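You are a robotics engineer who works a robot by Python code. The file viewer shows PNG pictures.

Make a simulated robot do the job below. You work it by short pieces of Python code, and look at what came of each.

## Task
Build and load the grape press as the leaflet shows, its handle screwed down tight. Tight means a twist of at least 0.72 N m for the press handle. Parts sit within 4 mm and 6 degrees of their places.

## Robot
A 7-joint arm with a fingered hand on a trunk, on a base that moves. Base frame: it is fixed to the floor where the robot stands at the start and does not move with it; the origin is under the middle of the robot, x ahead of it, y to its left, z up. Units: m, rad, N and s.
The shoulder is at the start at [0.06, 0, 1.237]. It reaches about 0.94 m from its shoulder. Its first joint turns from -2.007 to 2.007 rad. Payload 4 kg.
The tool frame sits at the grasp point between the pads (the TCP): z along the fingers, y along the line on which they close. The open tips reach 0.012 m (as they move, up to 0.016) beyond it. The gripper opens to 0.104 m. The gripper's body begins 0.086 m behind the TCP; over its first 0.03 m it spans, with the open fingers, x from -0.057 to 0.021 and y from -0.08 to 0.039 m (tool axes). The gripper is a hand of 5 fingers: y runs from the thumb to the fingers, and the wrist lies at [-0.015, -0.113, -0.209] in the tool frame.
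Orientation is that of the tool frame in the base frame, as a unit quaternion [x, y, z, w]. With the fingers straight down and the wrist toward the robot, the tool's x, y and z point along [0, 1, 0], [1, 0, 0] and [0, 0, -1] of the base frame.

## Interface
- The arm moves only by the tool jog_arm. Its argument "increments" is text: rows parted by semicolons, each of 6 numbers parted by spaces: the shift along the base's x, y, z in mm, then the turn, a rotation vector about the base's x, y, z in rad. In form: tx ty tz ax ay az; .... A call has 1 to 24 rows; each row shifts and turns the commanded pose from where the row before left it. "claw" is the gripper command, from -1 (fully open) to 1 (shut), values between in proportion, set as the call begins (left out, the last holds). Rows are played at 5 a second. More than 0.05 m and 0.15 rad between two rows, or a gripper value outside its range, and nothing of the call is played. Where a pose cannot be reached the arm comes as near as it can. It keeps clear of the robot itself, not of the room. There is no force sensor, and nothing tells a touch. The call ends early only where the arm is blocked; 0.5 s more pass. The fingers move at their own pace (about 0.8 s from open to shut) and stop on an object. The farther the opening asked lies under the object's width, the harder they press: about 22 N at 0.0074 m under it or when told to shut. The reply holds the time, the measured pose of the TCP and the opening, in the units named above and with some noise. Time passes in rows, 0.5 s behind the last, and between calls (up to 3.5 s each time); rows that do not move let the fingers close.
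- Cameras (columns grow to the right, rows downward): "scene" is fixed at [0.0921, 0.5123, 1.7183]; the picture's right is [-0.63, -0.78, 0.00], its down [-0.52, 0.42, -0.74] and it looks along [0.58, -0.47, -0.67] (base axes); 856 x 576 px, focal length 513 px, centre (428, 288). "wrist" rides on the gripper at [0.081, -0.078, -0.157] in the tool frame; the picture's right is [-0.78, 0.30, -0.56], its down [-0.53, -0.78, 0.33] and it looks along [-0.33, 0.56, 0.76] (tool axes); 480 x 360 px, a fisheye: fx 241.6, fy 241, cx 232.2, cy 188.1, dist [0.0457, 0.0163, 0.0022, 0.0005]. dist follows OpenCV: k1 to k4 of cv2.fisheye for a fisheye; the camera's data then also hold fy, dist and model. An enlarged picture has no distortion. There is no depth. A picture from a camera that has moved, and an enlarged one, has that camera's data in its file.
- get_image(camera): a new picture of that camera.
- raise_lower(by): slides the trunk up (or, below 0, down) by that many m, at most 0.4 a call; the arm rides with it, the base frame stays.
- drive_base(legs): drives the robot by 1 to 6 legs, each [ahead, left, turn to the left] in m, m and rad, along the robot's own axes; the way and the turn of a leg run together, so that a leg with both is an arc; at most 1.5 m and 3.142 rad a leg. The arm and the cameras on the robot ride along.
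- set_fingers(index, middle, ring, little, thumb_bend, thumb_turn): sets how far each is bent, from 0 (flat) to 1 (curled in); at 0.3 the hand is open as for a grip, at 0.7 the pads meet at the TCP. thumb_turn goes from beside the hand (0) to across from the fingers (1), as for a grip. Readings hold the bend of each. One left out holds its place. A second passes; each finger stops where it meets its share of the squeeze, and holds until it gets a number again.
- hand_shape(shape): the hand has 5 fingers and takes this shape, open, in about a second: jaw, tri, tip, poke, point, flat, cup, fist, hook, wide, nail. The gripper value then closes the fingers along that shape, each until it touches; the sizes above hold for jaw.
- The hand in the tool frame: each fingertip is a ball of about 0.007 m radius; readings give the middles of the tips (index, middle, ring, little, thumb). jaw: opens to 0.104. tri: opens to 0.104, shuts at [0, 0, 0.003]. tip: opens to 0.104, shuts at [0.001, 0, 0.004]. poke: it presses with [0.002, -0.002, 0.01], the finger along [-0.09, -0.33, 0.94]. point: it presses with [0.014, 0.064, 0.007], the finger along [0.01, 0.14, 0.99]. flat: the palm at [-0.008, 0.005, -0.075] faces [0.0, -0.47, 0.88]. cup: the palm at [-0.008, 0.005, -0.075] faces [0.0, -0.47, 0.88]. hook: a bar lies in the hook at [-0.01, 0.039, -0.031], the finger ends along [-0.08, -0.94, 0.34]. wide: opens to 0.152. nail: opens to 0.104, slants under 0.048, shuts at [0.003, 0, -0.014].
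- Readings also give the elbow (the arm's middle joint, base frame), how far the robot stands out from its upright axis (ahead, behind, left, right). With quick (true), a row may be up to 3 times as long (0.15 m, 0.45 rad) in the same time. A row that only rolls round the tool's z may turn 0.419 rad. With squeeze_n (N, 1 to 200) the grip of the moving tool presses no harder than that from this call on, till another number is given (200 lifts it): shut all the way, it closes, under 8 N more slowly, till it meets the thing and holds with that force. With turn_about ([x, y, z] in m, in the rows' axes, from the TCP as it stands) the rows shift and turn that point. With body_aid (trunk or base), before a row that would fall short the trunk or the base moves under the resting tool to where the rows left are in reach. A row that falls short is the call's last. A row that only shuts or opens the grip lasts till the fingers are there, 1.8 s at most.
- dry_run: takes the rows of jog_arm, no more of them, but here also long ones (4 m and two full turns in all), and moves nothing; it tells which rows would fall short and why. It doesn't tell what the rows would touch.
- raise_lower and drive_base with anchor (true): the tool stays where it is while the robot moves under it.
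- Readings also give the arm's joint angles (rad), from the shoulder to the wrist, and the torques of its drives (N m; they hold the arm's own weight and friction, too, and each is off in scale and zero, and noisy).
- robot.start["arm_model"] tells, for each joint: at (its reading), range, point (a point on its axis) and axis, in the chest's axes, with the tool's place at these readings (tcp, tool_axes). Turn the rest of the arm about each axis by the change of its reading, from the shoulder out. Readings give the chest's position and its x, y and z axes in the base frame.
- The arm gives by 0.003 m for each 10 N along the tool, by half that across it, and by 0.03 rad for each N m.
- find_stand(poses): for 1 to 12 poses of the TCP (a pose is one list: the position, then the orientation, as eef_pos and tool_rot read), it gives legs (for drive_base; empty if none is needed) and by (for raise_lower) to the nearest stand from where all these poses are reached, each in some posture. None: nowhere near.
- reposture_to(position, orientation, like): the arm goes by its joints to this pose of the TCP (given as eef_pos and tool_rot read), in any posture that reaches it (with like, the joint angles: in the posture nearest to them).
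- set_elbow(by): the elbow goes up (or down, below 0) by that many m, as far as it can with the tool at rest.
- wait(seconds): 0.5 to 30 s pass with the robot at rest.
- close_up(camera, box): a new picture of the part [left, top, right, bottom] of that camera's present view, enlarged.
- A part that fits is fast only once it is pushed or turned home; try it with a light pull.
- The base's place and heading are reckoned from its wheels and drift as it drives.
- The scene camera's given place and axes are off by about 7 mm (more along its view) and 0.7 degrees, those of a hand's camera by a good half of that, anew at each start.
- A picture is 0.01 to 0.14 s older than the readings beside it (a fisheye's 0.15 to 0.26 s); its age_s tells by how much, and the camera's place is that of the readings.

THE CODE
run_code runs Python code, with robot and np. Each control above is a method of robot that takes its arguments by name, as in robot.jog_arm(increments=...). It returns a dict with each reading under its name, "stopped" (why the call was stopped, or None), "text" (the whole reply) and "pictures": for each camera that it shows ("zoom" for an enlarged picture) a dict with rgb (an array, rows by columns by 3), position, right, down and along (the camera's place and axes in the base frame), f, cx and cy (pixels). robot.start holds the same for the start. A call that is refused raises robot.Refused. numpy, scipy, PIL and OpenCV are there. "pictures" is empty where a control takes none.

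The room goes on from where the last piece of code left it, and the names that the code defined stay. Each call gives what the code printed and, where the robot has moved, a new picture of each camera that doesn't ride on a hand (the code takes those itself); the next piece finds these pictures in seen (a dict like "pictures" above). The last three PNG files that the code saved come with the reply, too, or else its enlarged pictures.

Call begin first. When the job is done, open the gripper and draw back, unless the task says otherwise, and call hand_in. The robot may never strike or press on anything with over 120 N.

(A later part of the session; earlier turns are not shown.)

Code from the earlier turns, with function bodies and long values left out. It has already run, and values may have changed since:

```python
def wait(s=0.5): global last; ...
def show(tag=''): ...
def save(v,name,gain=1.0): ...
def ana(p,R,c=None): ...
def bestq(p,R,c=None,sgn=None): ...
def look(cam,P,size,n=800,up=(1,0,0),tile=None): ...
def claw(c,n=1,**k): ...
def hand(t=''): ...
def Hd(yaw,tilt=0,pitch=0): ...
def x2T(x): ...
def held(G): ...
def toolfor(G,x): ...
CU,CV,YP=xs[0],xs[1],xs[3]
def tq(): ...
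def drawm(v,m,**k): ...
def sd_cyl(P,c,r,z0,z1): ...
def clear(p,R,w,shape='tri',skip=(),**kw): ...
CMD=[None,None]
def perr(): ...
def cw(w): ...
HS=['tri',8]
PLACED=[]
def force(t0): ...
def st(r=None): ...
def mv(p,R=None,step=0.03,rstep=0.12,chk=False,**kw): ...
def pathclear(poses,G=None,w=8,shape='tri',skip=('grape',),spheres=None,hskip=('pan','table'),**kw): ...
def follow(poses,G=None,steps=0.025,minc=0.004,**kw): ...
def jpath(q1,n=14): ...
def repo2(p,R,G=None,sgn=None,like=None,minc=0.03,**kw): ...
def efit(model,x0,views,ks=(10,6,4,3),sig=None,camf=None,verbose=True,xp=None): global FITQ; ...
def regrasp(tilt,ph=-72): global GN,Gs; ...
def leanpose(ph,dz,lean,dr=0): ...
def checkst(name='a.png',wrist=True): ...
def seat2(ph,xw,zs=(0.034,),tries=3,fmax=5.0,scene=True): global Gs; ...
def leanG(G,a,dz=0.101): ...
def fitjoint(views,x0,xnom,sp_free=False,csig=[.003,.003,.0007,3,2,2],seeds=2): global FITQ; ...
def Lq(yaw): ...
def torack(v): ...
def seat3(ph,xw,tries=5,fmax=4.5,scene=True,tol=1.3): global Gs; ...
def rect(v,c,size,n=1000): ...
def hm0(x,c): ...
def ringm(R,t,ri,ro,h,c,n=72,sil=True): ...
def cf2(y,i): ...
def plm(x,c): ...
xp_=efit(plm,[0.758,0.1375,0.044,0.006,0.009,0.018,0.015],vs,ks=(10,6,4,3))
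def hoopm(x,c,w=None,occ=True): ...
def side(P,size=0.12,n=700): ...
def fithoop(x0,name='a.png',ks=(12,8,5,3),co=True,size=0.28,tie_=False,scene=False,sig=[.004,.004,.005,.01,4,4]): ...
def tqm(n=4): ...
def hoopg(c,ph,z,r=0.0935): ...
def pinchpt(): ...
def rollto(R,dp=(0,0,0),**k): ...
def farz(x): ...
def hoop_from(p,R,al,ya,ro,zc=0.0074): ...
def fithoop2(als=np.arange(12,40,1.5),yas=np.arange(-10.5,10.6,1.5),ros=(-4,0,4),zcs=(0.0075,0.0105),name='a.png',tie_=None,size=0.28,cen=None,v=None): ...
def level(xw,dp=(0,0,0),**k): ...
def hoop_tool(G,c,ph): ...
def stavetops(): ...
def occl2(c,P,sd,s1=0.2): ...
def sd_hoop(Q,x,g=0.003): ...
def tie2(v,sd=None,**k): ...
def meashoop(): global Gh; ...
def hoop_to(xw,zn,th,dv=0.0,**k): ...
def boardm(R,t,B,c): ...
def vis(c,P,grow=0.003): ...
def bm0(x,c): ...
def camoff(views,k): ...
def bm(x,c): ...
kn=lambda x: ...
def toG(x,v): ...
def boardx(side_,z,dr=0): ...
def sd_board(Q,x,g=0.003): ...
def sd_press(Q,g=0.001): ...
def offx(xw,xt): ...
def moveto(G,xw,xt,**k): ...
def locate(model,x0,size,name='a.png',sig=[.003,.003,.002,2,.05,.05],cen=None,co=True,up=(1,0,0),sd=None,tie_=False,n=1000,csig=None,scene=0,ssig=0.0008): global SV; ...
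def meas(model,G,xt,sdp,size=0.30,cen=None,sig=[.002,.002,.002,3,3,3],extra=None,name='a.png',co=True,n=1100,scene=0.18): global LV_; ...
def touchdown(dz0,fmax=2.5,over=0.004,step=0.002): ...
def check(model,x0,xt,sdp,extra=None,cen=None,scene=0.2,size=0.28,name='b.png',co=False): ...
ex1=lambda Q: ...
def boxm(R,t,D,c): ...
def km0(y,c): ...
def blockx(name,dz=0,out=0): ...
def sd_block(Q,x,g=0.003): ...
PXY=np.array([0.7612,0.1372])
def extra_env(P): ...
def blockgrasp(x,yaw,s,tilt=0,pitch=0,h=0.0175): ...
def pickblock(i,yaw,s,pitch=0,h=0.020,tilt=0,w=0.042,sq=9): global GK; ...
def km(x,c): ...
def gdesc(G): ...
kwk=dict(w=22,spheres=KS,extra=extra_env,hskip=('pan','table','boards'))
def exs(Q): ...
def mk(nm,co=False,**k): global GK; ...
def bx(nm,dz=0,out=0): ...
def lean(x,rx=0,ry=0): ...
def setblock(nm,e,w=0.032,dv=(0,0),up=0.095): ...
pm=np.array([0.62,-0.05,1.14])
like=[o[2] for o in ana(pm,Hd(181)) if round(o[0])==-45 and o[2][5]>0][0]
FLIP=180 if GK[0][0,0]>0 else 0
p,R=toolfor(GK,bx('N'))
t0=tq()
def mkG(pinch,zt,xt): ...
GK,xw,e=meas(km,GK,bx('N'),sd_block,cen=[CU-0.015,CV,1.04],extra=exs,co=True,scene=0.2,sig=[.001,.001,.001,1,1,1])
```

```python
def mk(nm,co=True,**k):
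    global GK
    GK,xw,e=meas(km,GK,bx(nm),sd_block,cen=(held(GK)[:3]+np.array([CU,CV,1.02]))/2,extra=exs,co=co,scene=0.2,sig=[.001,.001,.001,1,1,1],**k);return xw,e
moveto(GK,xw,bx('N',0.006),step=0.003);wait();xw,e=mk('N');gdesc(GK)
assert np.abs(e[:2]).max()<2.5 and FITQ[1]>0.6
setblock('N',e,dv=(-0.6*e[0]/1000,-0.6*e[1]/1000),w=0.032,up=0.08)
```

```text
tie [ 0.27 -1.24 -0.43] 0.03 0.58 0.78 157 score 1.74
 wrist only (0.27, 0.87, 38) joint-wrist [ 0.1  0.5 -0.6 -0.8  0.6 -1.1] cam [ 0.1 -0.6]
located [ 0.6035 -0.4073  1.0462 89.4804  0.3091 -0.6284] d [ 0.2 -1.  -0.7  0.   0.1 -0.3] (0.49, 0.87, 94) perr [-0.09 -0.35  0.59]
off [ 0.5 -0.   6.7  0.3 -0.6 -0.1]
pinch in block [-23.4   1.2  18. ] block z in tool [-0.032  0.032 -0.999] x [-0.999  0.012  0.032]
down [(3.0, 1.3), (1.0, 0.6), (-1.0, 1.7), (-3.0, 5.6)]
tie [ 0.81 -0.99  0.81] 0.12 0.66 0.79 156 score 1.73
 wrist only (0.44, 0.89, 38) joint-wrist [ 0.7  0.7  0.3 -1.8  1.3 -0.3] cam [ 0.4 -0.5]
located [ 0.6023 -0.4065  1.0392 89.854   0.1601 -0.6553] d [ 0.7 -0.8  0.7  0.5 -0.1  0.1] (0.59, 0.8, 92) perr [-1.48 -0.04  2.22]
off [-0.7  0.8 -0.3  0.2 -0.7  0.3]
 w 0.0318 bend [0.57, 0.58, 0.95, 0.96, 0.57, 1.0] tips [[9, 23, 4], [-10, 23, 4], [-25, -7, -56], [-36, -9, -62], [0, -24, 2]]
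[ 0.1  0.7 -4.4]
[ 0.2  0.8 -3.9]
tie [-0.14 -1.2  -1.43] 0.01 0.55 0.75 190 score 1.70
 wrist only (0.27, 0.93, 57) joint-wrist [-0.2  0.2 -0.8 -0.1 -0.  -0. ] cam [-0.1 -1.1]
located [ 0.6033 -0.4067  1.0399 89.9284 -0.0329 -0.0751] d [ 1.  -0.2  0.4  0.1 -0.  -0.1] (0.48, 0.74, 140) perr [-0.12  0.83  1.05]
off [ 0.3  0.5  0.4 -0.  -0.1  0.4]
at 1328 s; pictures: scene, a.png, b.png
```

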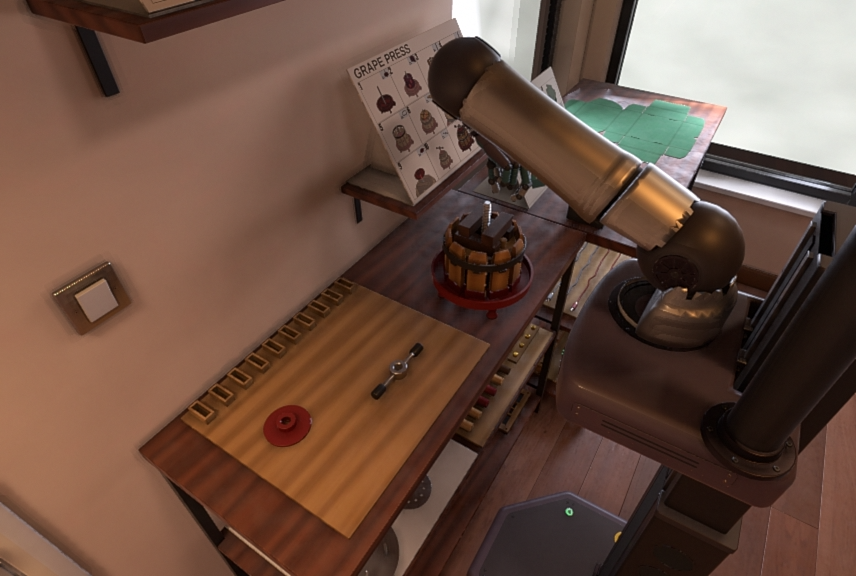

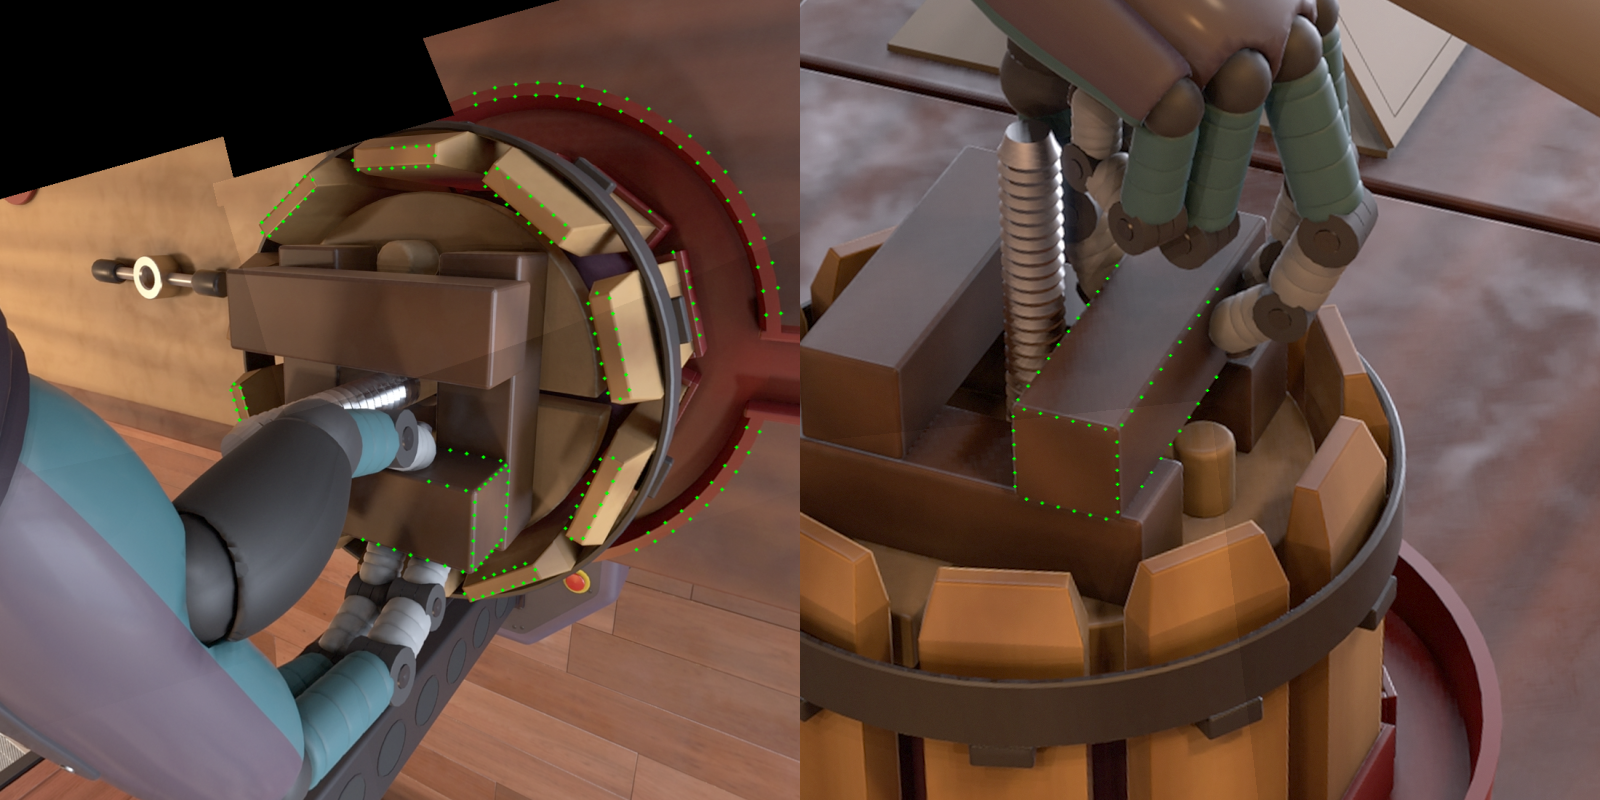

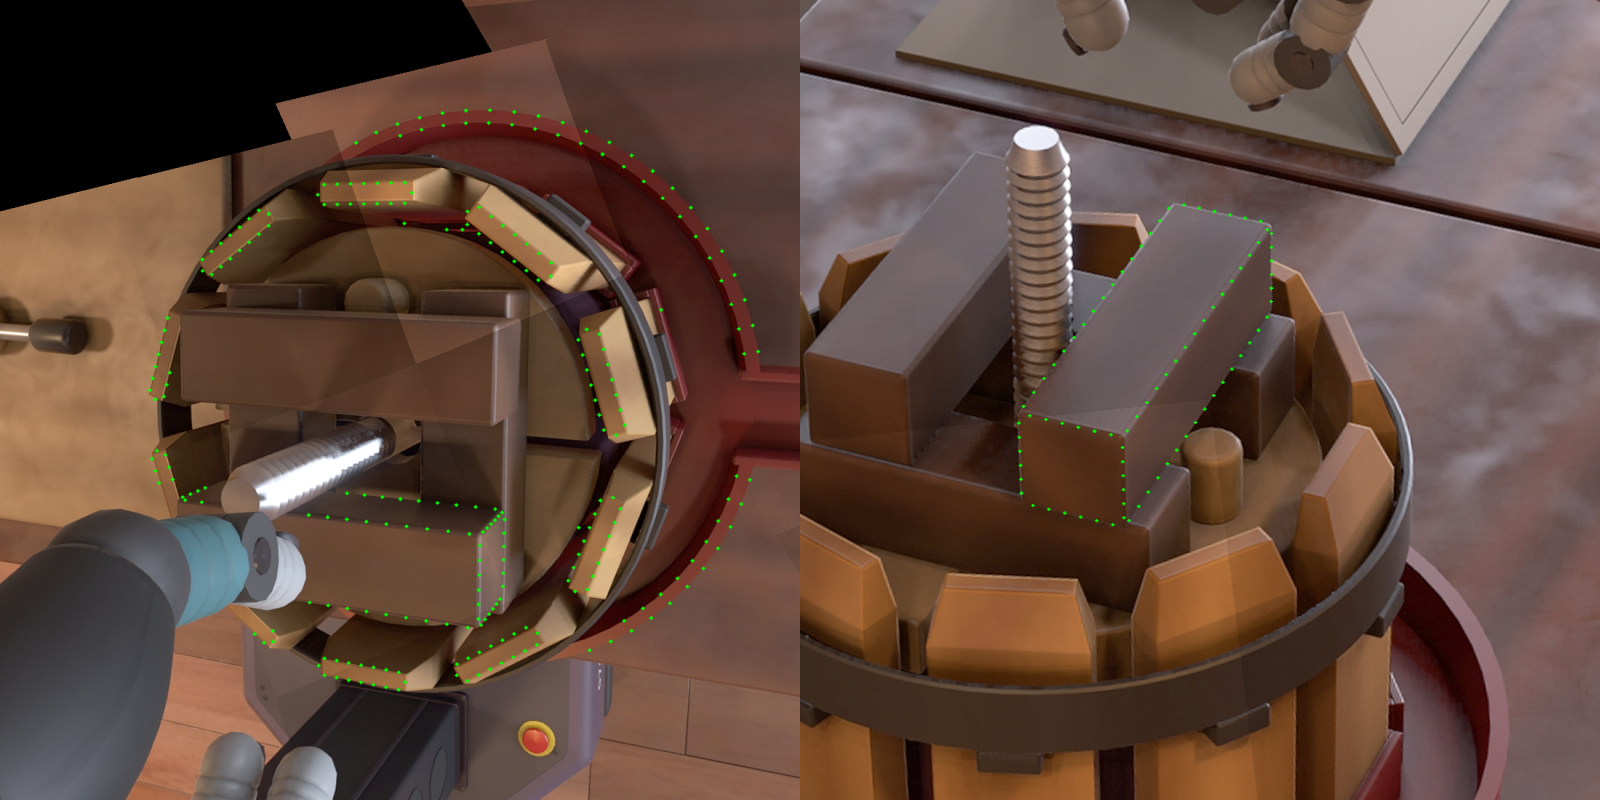

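```python
import inspect
print(st())
```

```text
(array([ 0.6013, -0.4284,  1.1396]), array([[-0.0234, -0.9995, -0.0191],
       [-0.999 ,  0.0226,  0.0393],
       [-0.0388,  0.02  , -0.999 ]]))
at 1328 s; pictures: none, as the robot has not moved
```

```python
s=robot.get_image(camera='scene')['pictures']['scene']
save(s['rgb'],'a.png')
v=look('scene',[0.80,-0.53,1.25],0.55,1100,up=(0,0,1));save(v,'b.png')
import os
print([f for f in os.listdir('.') if f.endswith('.png')])
```

```text
['a.png', 'c.png', 'b.png']
at 1328 s; pictures: a.png, b.png
```

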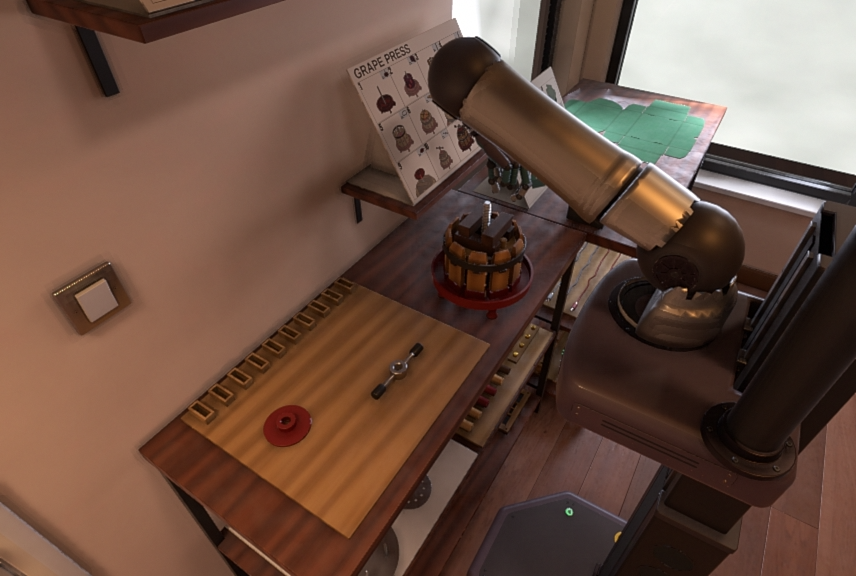

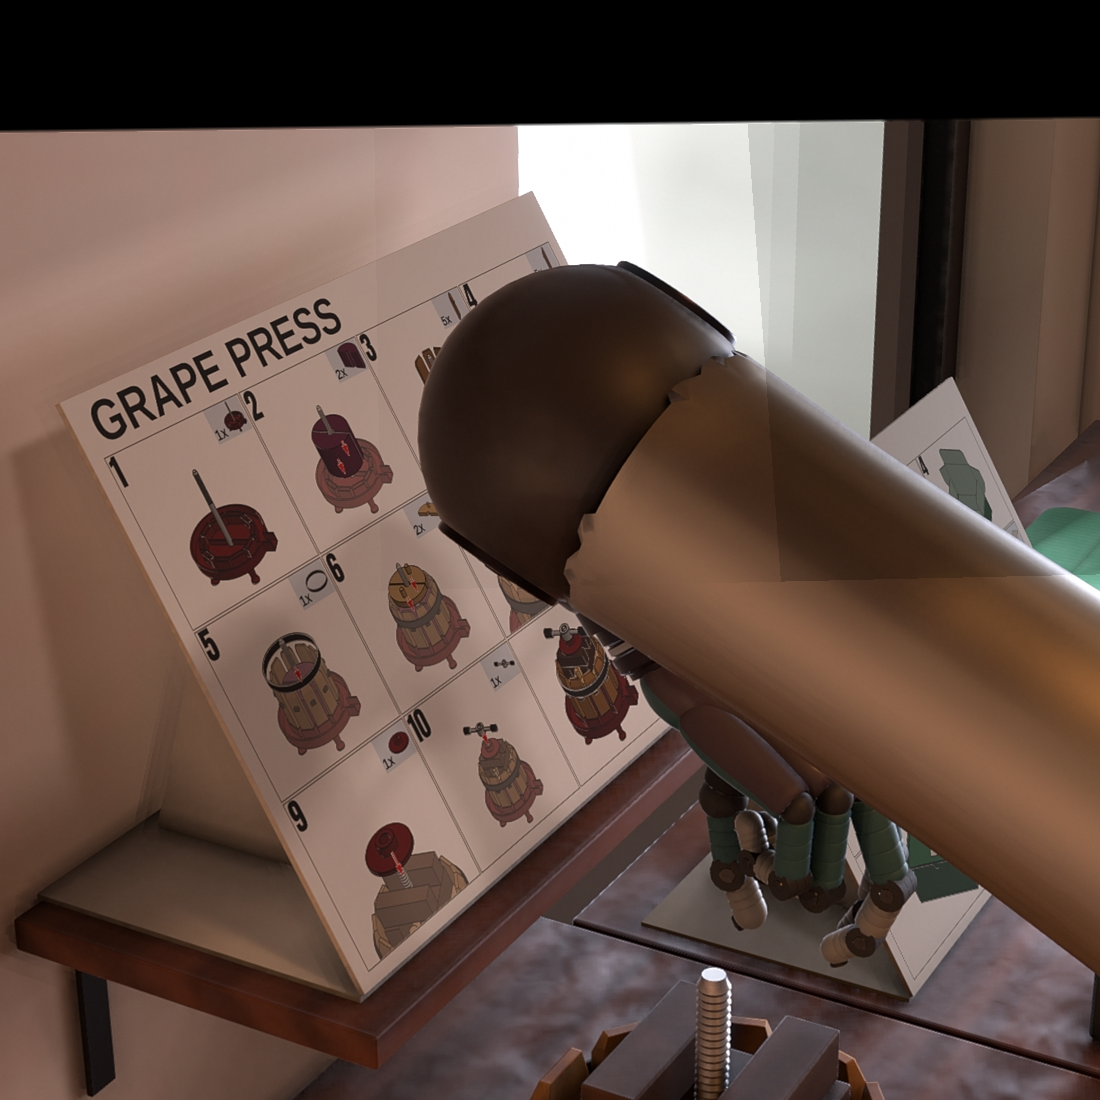

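```python
kw=dict(w=32,shape='tri',extra=extra_env)
print(CMD[0], perr())
for y in (0,30,45,60,90):
    for nm,p in (('plate',[*PXY,0.887]),('press',[CU,CV,1.084]),('press hi',[CU,CV,1.15])):
        q=bestq(p,Hd(y),sgn=1)
        print(y,nm,None if q is None else q.round(2),clear(p,Hd(y),32,placed=PLACED,extra=extra_env,skip=('plate','spindle','table','blkF','blkN')))
follow([(CMD[0]+[0,0,0.04],CMD[1])],minc=0.0,**kw)
follow([(np.array([0.62,-0.2,1.18]),Hd(150)),(np.array([0.66,-0.02,1.12]),Hd(100))],minc=0.02,**kw);show()
```

```text
[ 0.6014 -0.4293  1.1385] [-0.12  0.83  1.05 -0.01 -0.32  0.12]
0 plate [-0.34  1.36  0.24  1.39 -2.08  0.5   2.32] (0.1326, 'handle', 'rest')
0 press [ 0.83  0.75 -0.    1.85  1.45  0.46 -2.14] (0.0341, 'blkR', 'middle')
0 press hi [ 0.83  0.59 -0.    1.86  1.16  0.5  -1.81] (0.0914, 'shelf', 'middle')
30 plate [-0.72  1.42 -0.47  1.4   2.41  0.44 -2.07] (0.1282, 'handle', 'thumb')
30 press [ 0.87  0.84 -0.    1.65  0.98  0.79 -2.15] (0.033, 'blkL', 'index')
30 press hi [ 0.87  0.7  -0.    1.65  0.88  0.87 -2.  ] (0.0918, 'shelf', 'middle')
45 plate [-0.5   1.37 -0.24  1.36  2.11  0.45 -2.28] (0.1245, 'handle', 'thumb')
45 press [ 0.87  0.9   0.    1.53  0.82  0.96 -2.21] (0.033, 'blkL', 'index')
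45 press hi [ 0.87  0.76 -0.    1.53  0.77  1.05 -2.1 ] (0.0951, 'shelf', 'middle')
60 plate [-0.29  1.38  0.    1.27  1.6   0.42 -2.25] (0.1227, 'handle', 'thumb')
60 press [ 0.85  0.95 -0.    1.41  0.69  1.12 -2.3 ] (0.033, 'blkL', 'index')
60 press hi [ 0.85  0.82  0.    1.41  0.66  1.21 -2.22] (0.0989, 'blkL', 'index')
90 plate [-0.24  1.47  0.    1.01  1.01  0.76 -2.11] (0.1289, 'handle', 'thumb')
90 press [ 0.95  1.07  0.3   1.19  0.21  1.35 -2.39] (0.033, 'blkL', 'middle')
90 press hi [ 0.78  0.94  0.    1.2   0.45  1.5  -2.49] (0.099, 'blkL', 'middle')
clear (0.0197, 'spindle', 'thumb', 0, np.float64(0.0))
clear (0.0553, 'spindle', 'thumb', 0, np.float64(0.07))
Traceback (most recent call last):
  File "code201", line 8, in <module>
    follow([(np.array([0.62,-0.2,1.18]),Hd(150)),(np.array([0.66,-0.02,1.12]),Hd(100))],minc=0.02,**kw);show()
    ~~~~~~^^^^^^^^^^^^^^^^^^^^^^^^^^^^^^^^^^^^^^^^^^^^^^^^^^^^^^^^^^^^^^^^^^^^^^^^^^^^^^^^^^^^^^^^^^^^^
  File "code83", line 26, in follow
    if not d.startswith('every'):raise Exception(d)
                                 ^^^^^^^^^^^^^^^^^^
Exception: would fall short: row 3, 4, 5 (row 3: joint 6, 7 at its end (1 is at the shoulder); short by 0.003 m and 0.017 rad; another posture of the arm reaches the last pose; with body_aid the robot looks for a place from which the rows are in reach)
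fingertips at the last pose, as now bent (base frame): [[0.611, 0.212, 1.116], [0.627, 0.22, 1.116], [0.656, 0.202, 1.176], [0.666, 0.205, 1.182], [0.642, 0.175, 1.117]]
at 1329 s; pictures: scene
```

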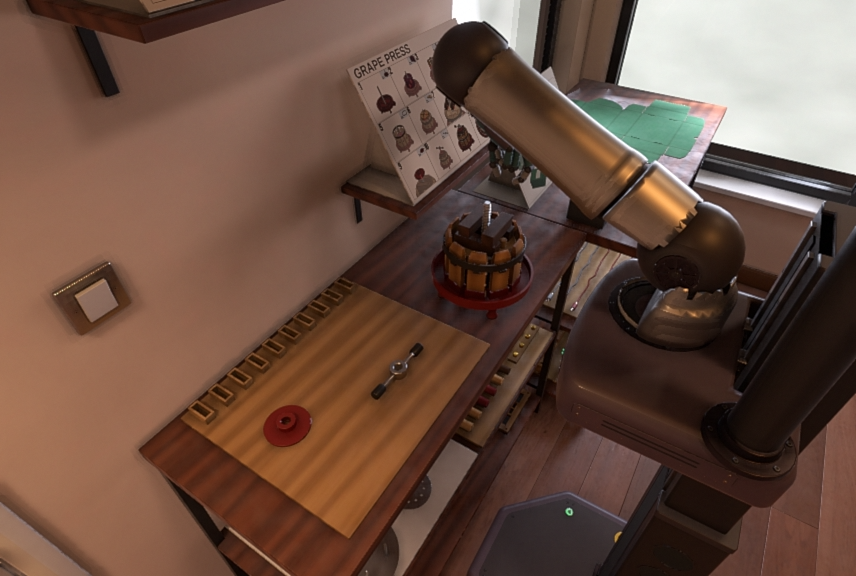

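```python
follow([(np.array([0.58,-0.2,1.18]),Hd(180)),(np.array([0.58,-0.02,1.10]),Hd(180))],minc=0.02,**kw);show()
pt=np.array([0.68,0.06,1.06])
for y in (90,75,60):
    like=bestq(pt,Hd(y),sgn=1);print(y,like.round(2),pathclear(jpath(like),None,**kw))
```

```text
clear (0.0554, 'spindle', 'thumb', 0, np.float64(0.07))
 p [ 0.5782 -0.0198  1.0998] w 0.0318 q [-0.829  1.031 -0.871  1.653  0.719  1.545  2.824]
90 [-0.13  0.88  0.    1.66  1.    0.79 -2.23] (0.1488, 'handle', 'middle', 6, np.float64(0.5))
75 [-0.14  0.83 -0.    1.77  1.22  0.63 -2.22] (0.1487, 'handle', 'middle', 6, np.float64(0.25))
60 [-0.16  0.79 -0.    1.87  1.53  0.48 -2.28] (0.1523, 'handle', 'middle', 5, np.float64(0.75))
at 1334 s; pictures: scene
```

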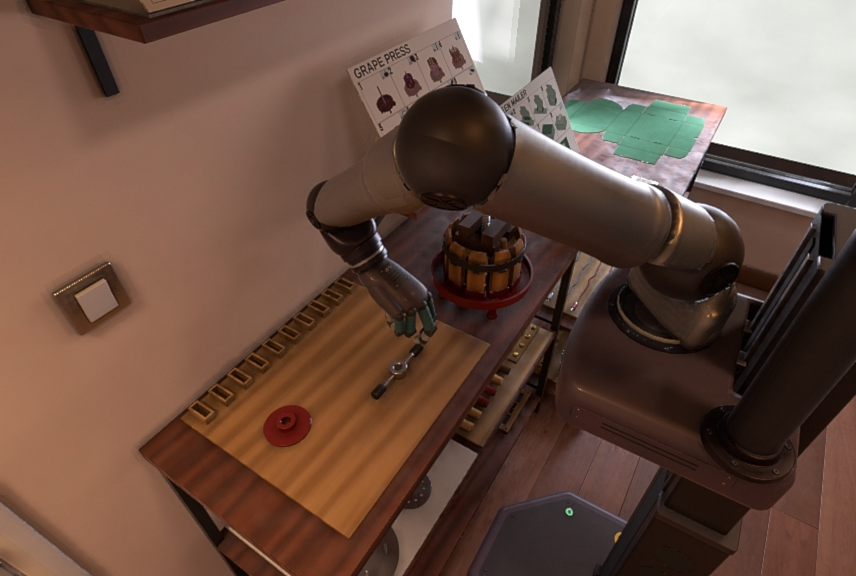

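```python
repo2(pt,Hd(90),sgn=1,**kw);show()
claw(cw(0.058),2);HS[:]=['tri',58];hand()
kw=dict(w=58,shape='tri',extra=extra_env)
follow([(np.array([*PXY,0.96]),Hd(90))],minc=0.02,**kw);wait(0.5);show();print(perr())
v=look('wrist',[*PXY,0.875],0.16,900)
save(drawm(v,plm(xp_,v)),'a.png')
s=side([*PXY,0.90],0.2,800);save(drawm(s,plm(xp_,s)),'b.png')
```

```text
repo clear (0.1488, 'handle', 'middle', 6, np.float64(0.5)) [-0.1269  0.8784  0.      1.6638  1.0032  0.7859 -2.2342]
repo p [0.6795 0.0594 1.0608] w 0.0318 q [-0.079  0.881  0.065  1.663  0.946  0.757 -2.206]
 p [0.6795 0.0594 1.0608] w 0.0318 q [-0.079  0.881  0.065  1.663  0.946  0.757 -2.206]
 w 0.0566 bend [0.48, 0.48, 0.95, 0.96, 0.49, 1.0] tips [[8, 35, 5], [-9, 36, 4], [-25, -7, -56], [-36, -9, -62], [0, -37, 3]]
clear (0.0604, 'plate', 'index', 0, np.float64(1.0))
 p [0.7594 0.1384 0.9593] w 0.0567 q [-0.22   1.279  0.044  1.161  0.92   0.766 -2.039]
[-1.78  1.23 -0.68 -0.12  0.09  0.32]
at 1344 s; pictures: scene, a.png, b.png
```

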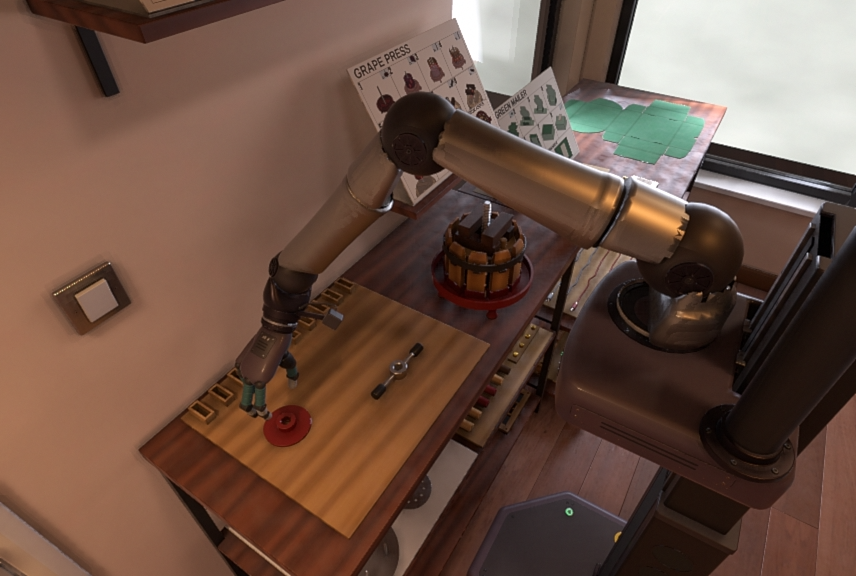

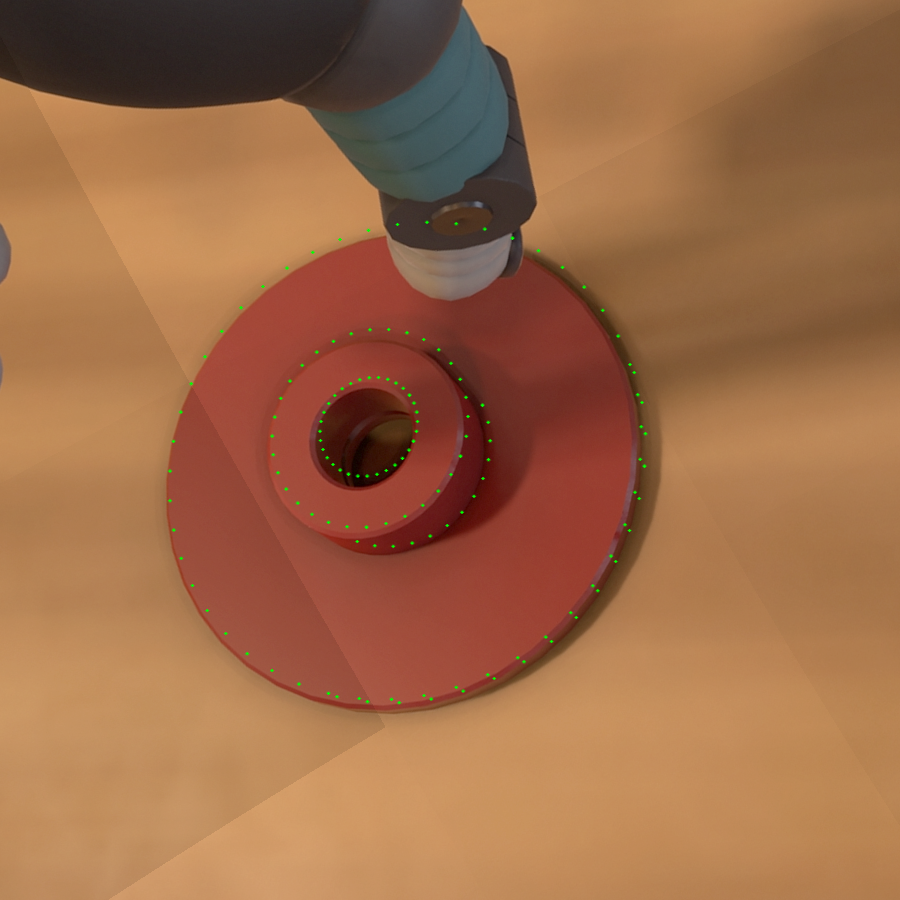

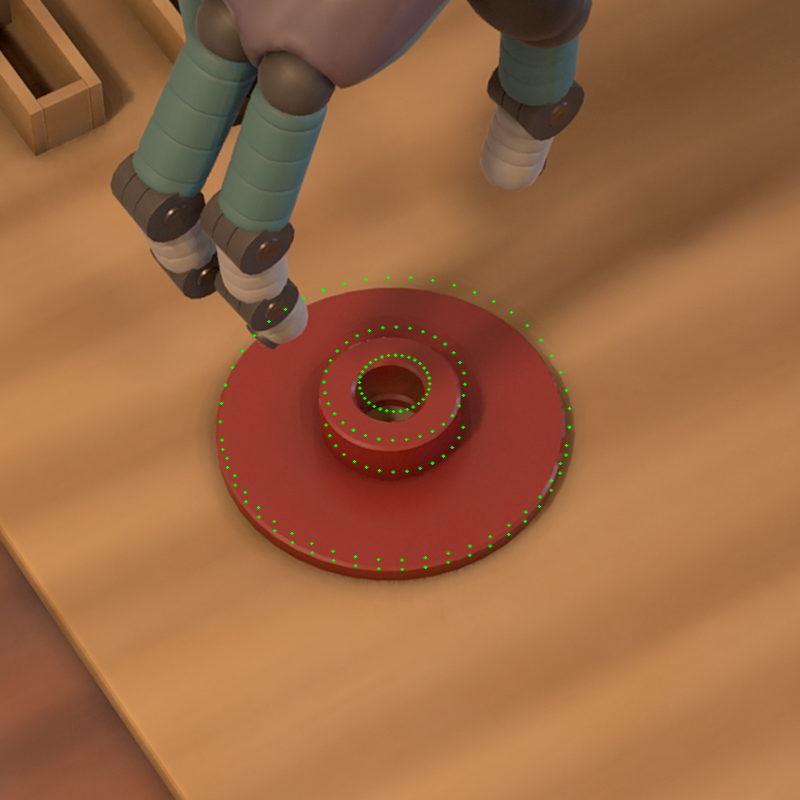

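```python
PD=[0.045,0.004,0.0092,0.018,0.016]  # R, t, hole, boss r, total h
def pmod(x,c,D=None):
    D=PD if D is None else D
    R,t=x2T(x)
    a=ringm(R,t,None,D[0],D[1],c,64,sil=True);b=ringm(R,t+R[:,2]*D[1],D[2],D[3],D[4]-D[1],c,32,sil=False)
    b[2][96:]=0
    P,T,w=[np.concatenate([i,j]) for i,j in zip(a,b)]
    if c.get('uh') is None:
        c['uh']=vis(c,P,0.002)
        if c.get('sd') is not None:c['uh']=c['uh']*occl2(c,P,c['sd'])
    return P,T,w*c['uh']
def sd_plate(Q,x,g=0.001):
    R,t=x2T(x);L=(Q-t)@R
    return np.minimum(sd_cyl(L,[0,0],PD[0],0,PD[1]),sd_cyl(L,[0,0],PD[3],0,PD[4]))-g
s['tool']=v['tool']
cf=camoff([v,s],8)
v['uh']=None;s['uh']=None
x0=np.array([0.7595,0.138,0.871,0,0,0]);pmod(x0,v);pmod(x0,s)
y=efit(lambda y,c:pmod([*y[:3],0,0,0],c,y[3:8]),np.r_[x0[:3],PD,0,0],[v,s],ks=(12,8,5,3),camf=cf,sig=[.004,.004,.003,.0003,.002,.002,.002,.004,.002,.002])
print(y.round(4))
save(drawm(v,pmod([*y[:3],0,0,0],v,y[3:8])),'a.png');s2=cf(y,1);save(drawm(s2,pmod([*y[:3],0,0,0],s2,y[3:8])),'b.png')
```

```text
fit med px, inl, n 0.34 0.9 269
[ 0.7593  0.138   0.8712  0.0448  0.0049  0.0089  0.0179  0.0186  0.0015 -0.001 ]
at 1344 s; pictures: a.png, b.png
```

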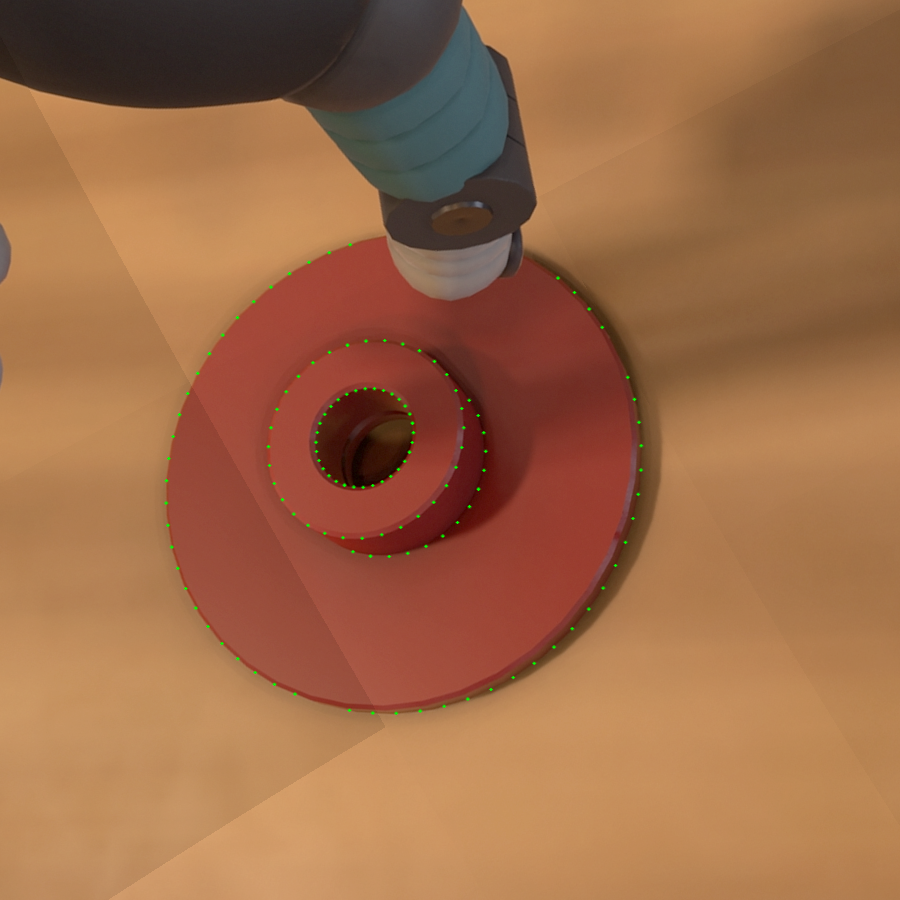

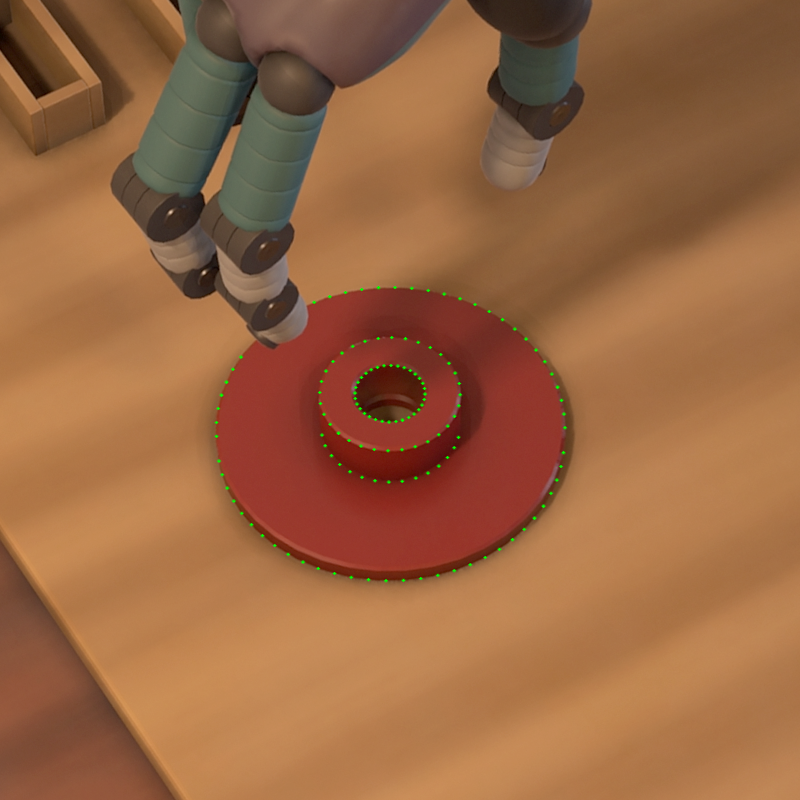

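```python
PD=[0.0448,0.005,0.0089,0.0179,0.0188]
xpl=np.array([*y[:3],0,0,0])
claw(cw(0.05),2);HS[:]=['tri',50]
mv(CMD[0]+(np.array([xpl[0],xpl[1],0.905])-st()[0]),step=0.015);wait(0.5);show();hand()
xpl,v=locate(pmod,xpl,0.14,sig=[.002,.002,.002,.01,.05,.05],co=False)
print('rel',((xpl[:3]-v['tool'][0])*1000).round(1))
save(side([*xpl[:2],0.89],0.14,800),'b.png')
```

```text
p [0.7615 0.138  0.9068] w 0.05 q [-0.22   1.417  0.045  1.061  0.948  0.745 -2.086]
 w 0.05 bend [0.5, 0.51, 0.95, 0.96, 0.51, 1.0] tips [[9, 33, 4], [-9, 32, 4], [-25, -7, -56], [-36, -9, -62], [0, -33, 3]]
located [ 0.7594  0.1378  0.8719 -0.     -0.0153 -0.0253] d [ 0.1 -0.2  0.8 -0.  -0.  -0. ] (1.19, 0.64, 90) perr [0.47 1.25 1.12]
rel [ -2.1  -0.2 -34.8]
at 1346 s; pictures: scene, a.png, b.png
```

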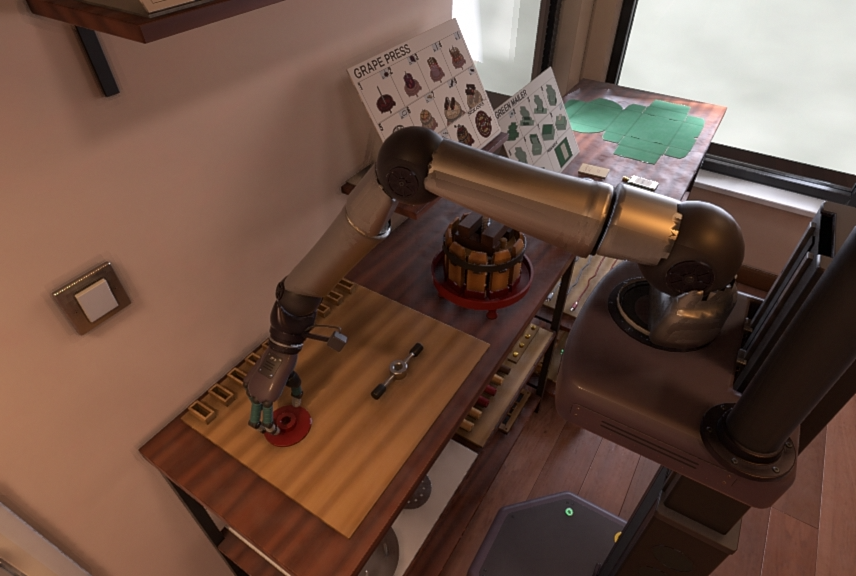

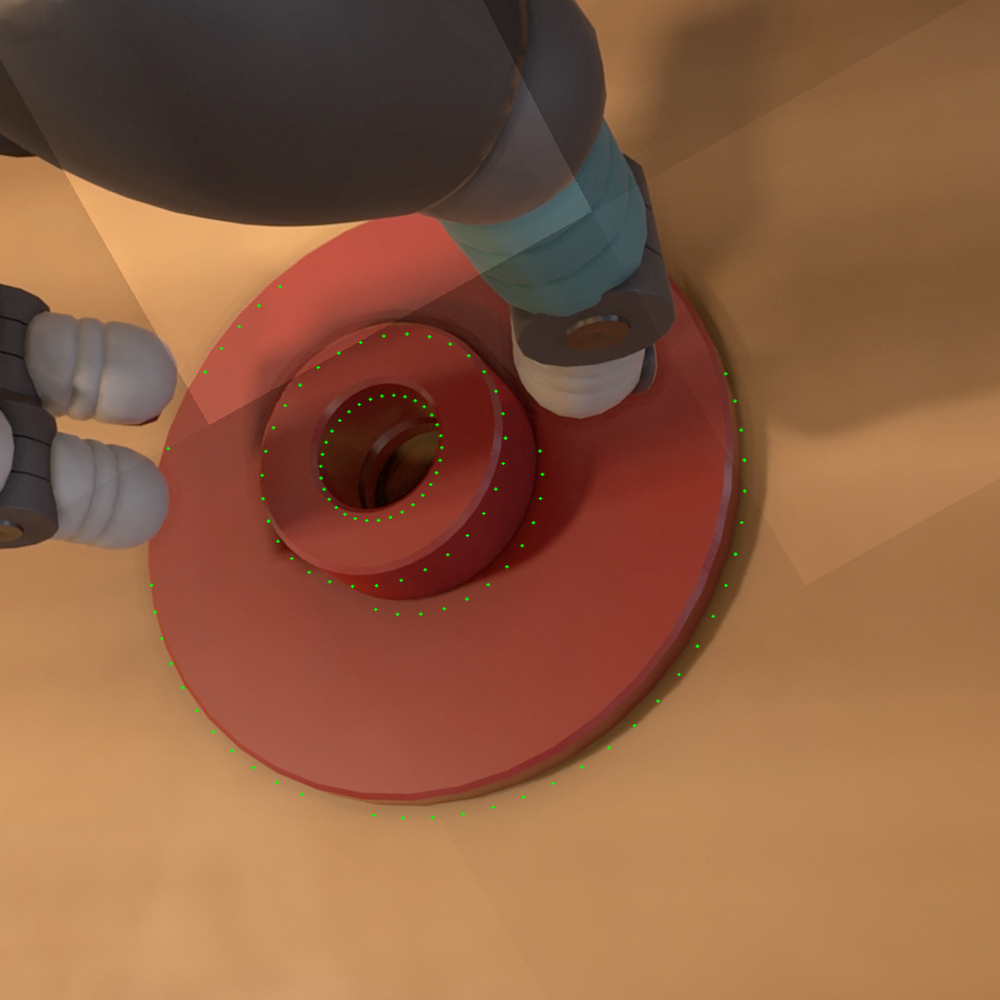

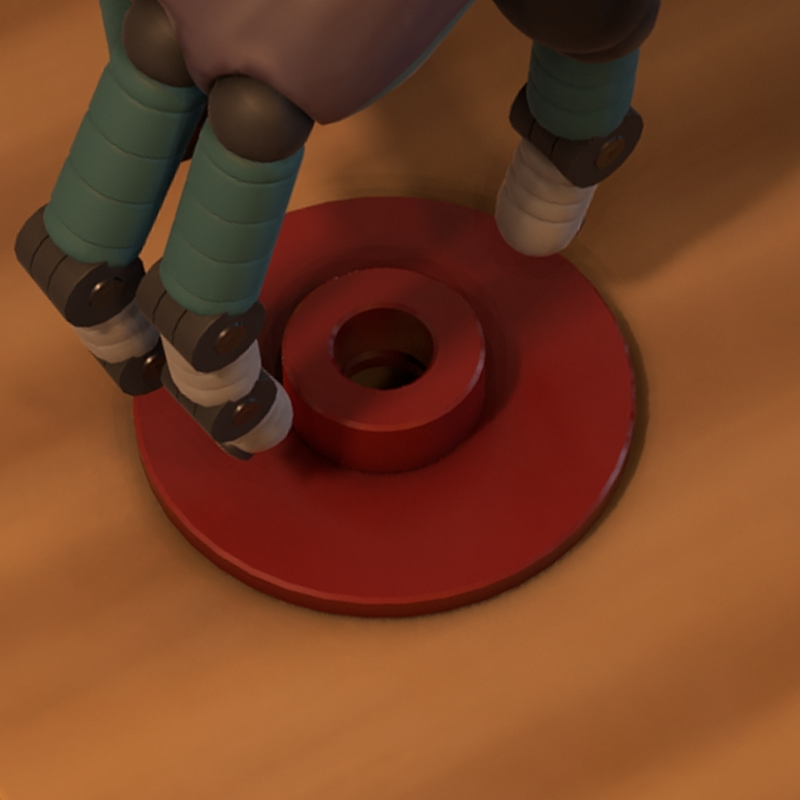

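```python
xpl,v=locate(pmod,xpl,0.14,sig=[.002,.002,.002,.01,.05,.05],co=True)
print('rel',((xpl[:3]-v['tool'][0])*1000).round(1))
```

```text
located [ 0.761   0.138   0.8724 -0.     -0.066  -0.0806] d [ 1.6  0.2  0.4 -0.  -0.1 -0.1] (0.46, 0.95, 115) perr [0.47 1.25 1.12]
rel [ -0.5   0.1 -34.4]
at 1346 s; pictures: a.png
```

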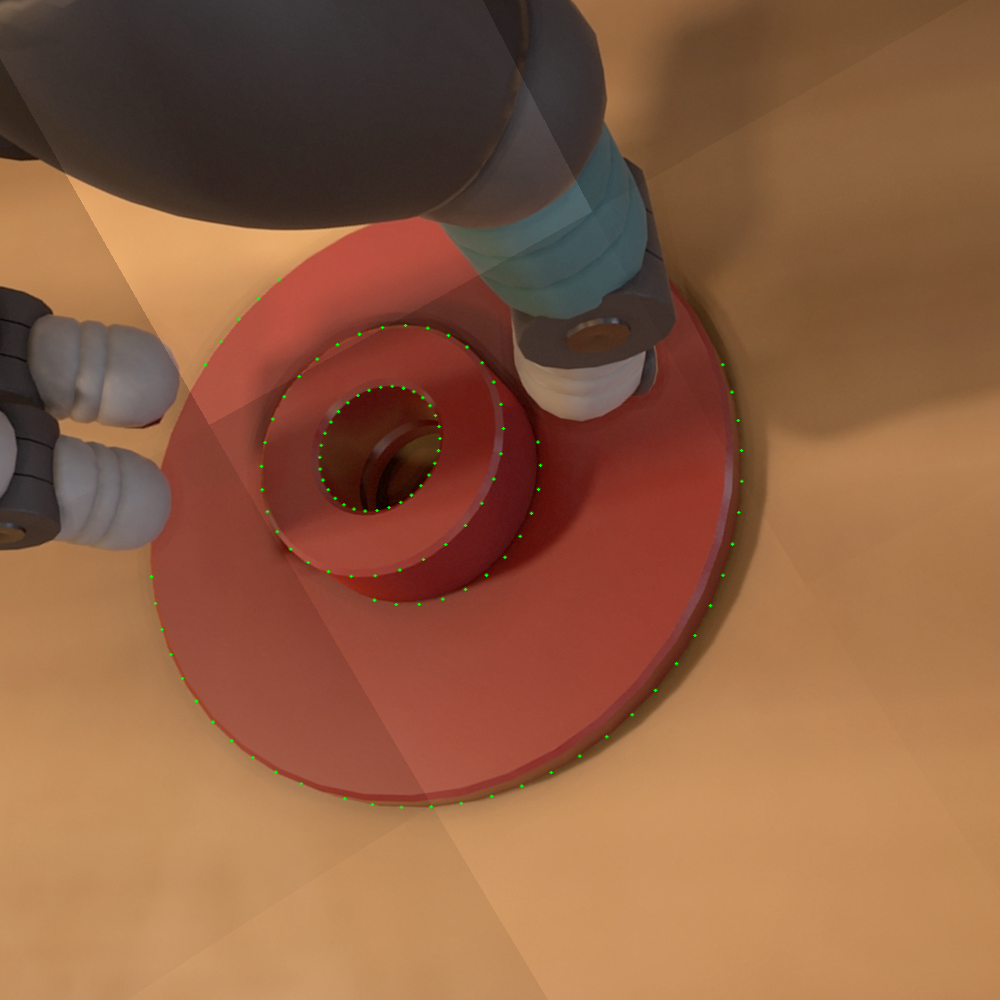

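```python
t0=tqm(2)[0]
mv(CMD[0]+[-0.0004,-0.0007,-0.0135],step=0.007);print(force(t0).round(1))
mv(CMD[0]+[0,0,-0.0035],step=0.007);print(force(t0).round(1))
wait(0.5)
xpl,v=locate(pmod,xpl,0.14,sig=[.002,.002,.002,.01,.05,.05],co=True)
print('rel',((xpl[:3]-v['tool'][0])*1000).round(1))
save(side([*xpl[:2],0.89],0.12,800),'b.png')
```

```text
[-0.2 -0.7  1.4]
[-0.3 -0.4  1.2]
located [ 0.7582  0.1381  0.8729 -0.     -0.1065 -0.1278] d [-2.8  0.1  0.6 -0.  -0.  -0. ] (0.46, 0.86, 106) perr [-2.37  0.41  1.87]
rel [ -0.    1.7 -17.6]
at 1349 s; pictures: scene, a.png, b.png
```

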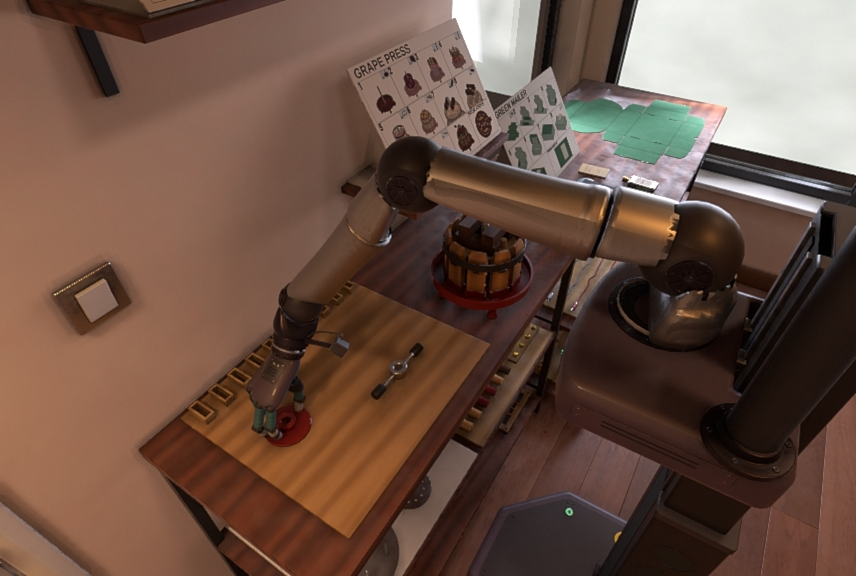

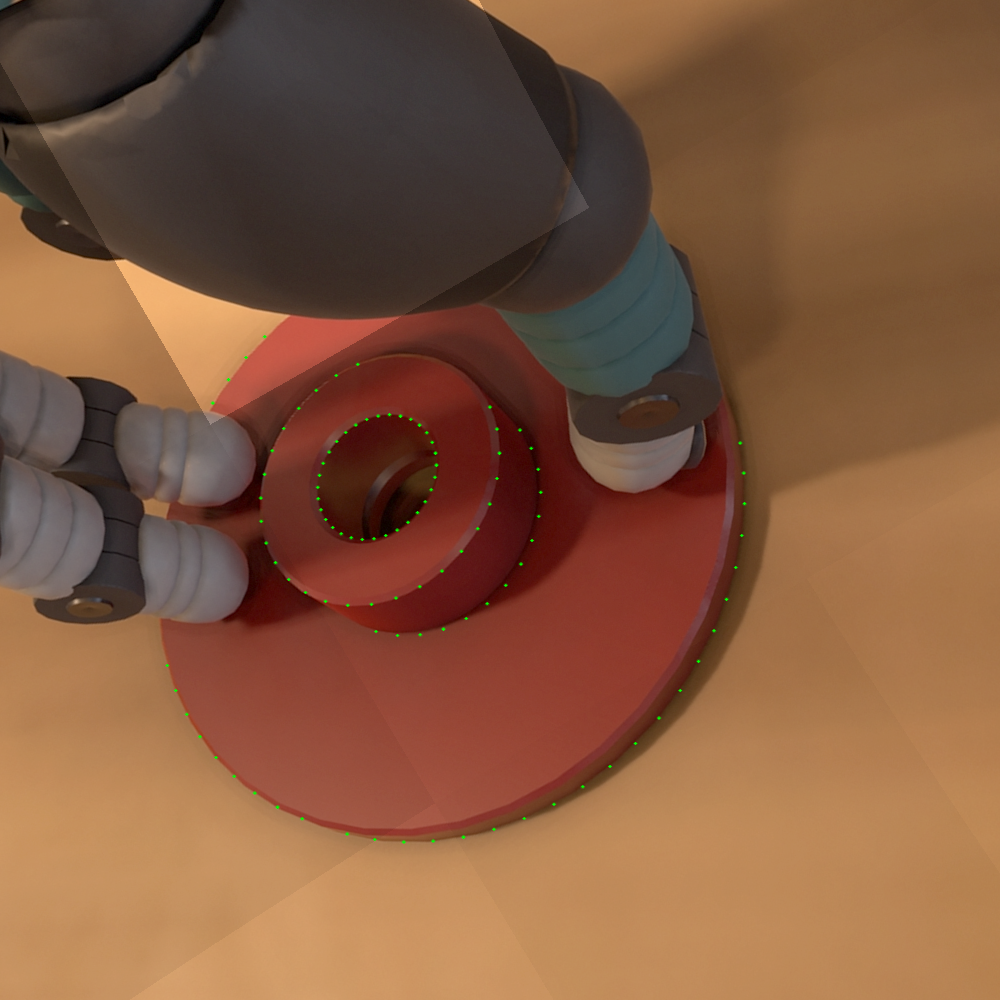

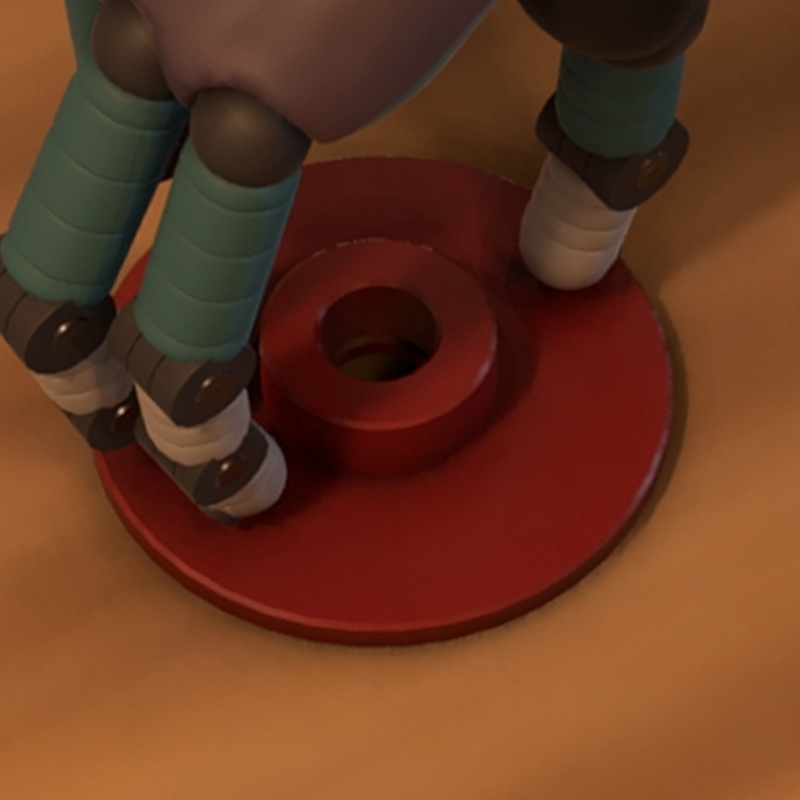

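```python
mv(CMD[0]+[0,0.0005,-0.0007])
claw(1.0,3,squeeze_n=14);wait(1.0);hand('closed');HS[:]=['tri',31]
t0=tqm(3)[0]
mv(CMD[0]+[0,0,0.016],step=0.004);wait(0.5);hand('lifted');print(force(t0).round(1))
x1=xpl+[0,0,0.016,0,0,0]
x1,v=locate(pmod,x1,0.14,sig=[.002,.002,.002,.01,3,3],co=True)
G=toG(x1,v);print(G[1]*1000)
s=side([*xpl[:2],0.90],0.14,800);s['tool']=v['tool'];save(drawm(s,pmod(x1,s)),'b.png')
```

```text
closed w 0.0268 bend [0.59, 0.6, 1.0, 1.0, 0.58, 1.0] tips [[9, 20, 5], [-9, 20, 4], [-25, -4, -66], [-37, -5, -71], [0, -24, 2]]
lifted w 0.0265 bend [0.6, 0.61, 1.0, 1.0, 0.58, 1.0] tips [[9, 20, 3], [-9, 19, 4], [-25, -4, -66], [-37, -5, -71], [0, -24, 3]]
[-0.8 -0.8 -3.5]
located [ 0.7602  0.1351  0.8865 -0.      0.0891 -1.8507] d [ 1.9 -3.1 -2.5 -0.   0.2 -1.7] (0.34, 0.86, 98) perr [-0.17 -0.37 -0.28]
[ 0.3127 -1.101  17.2063]
at 1356 s; pictures: scene, a.png, b.png
```

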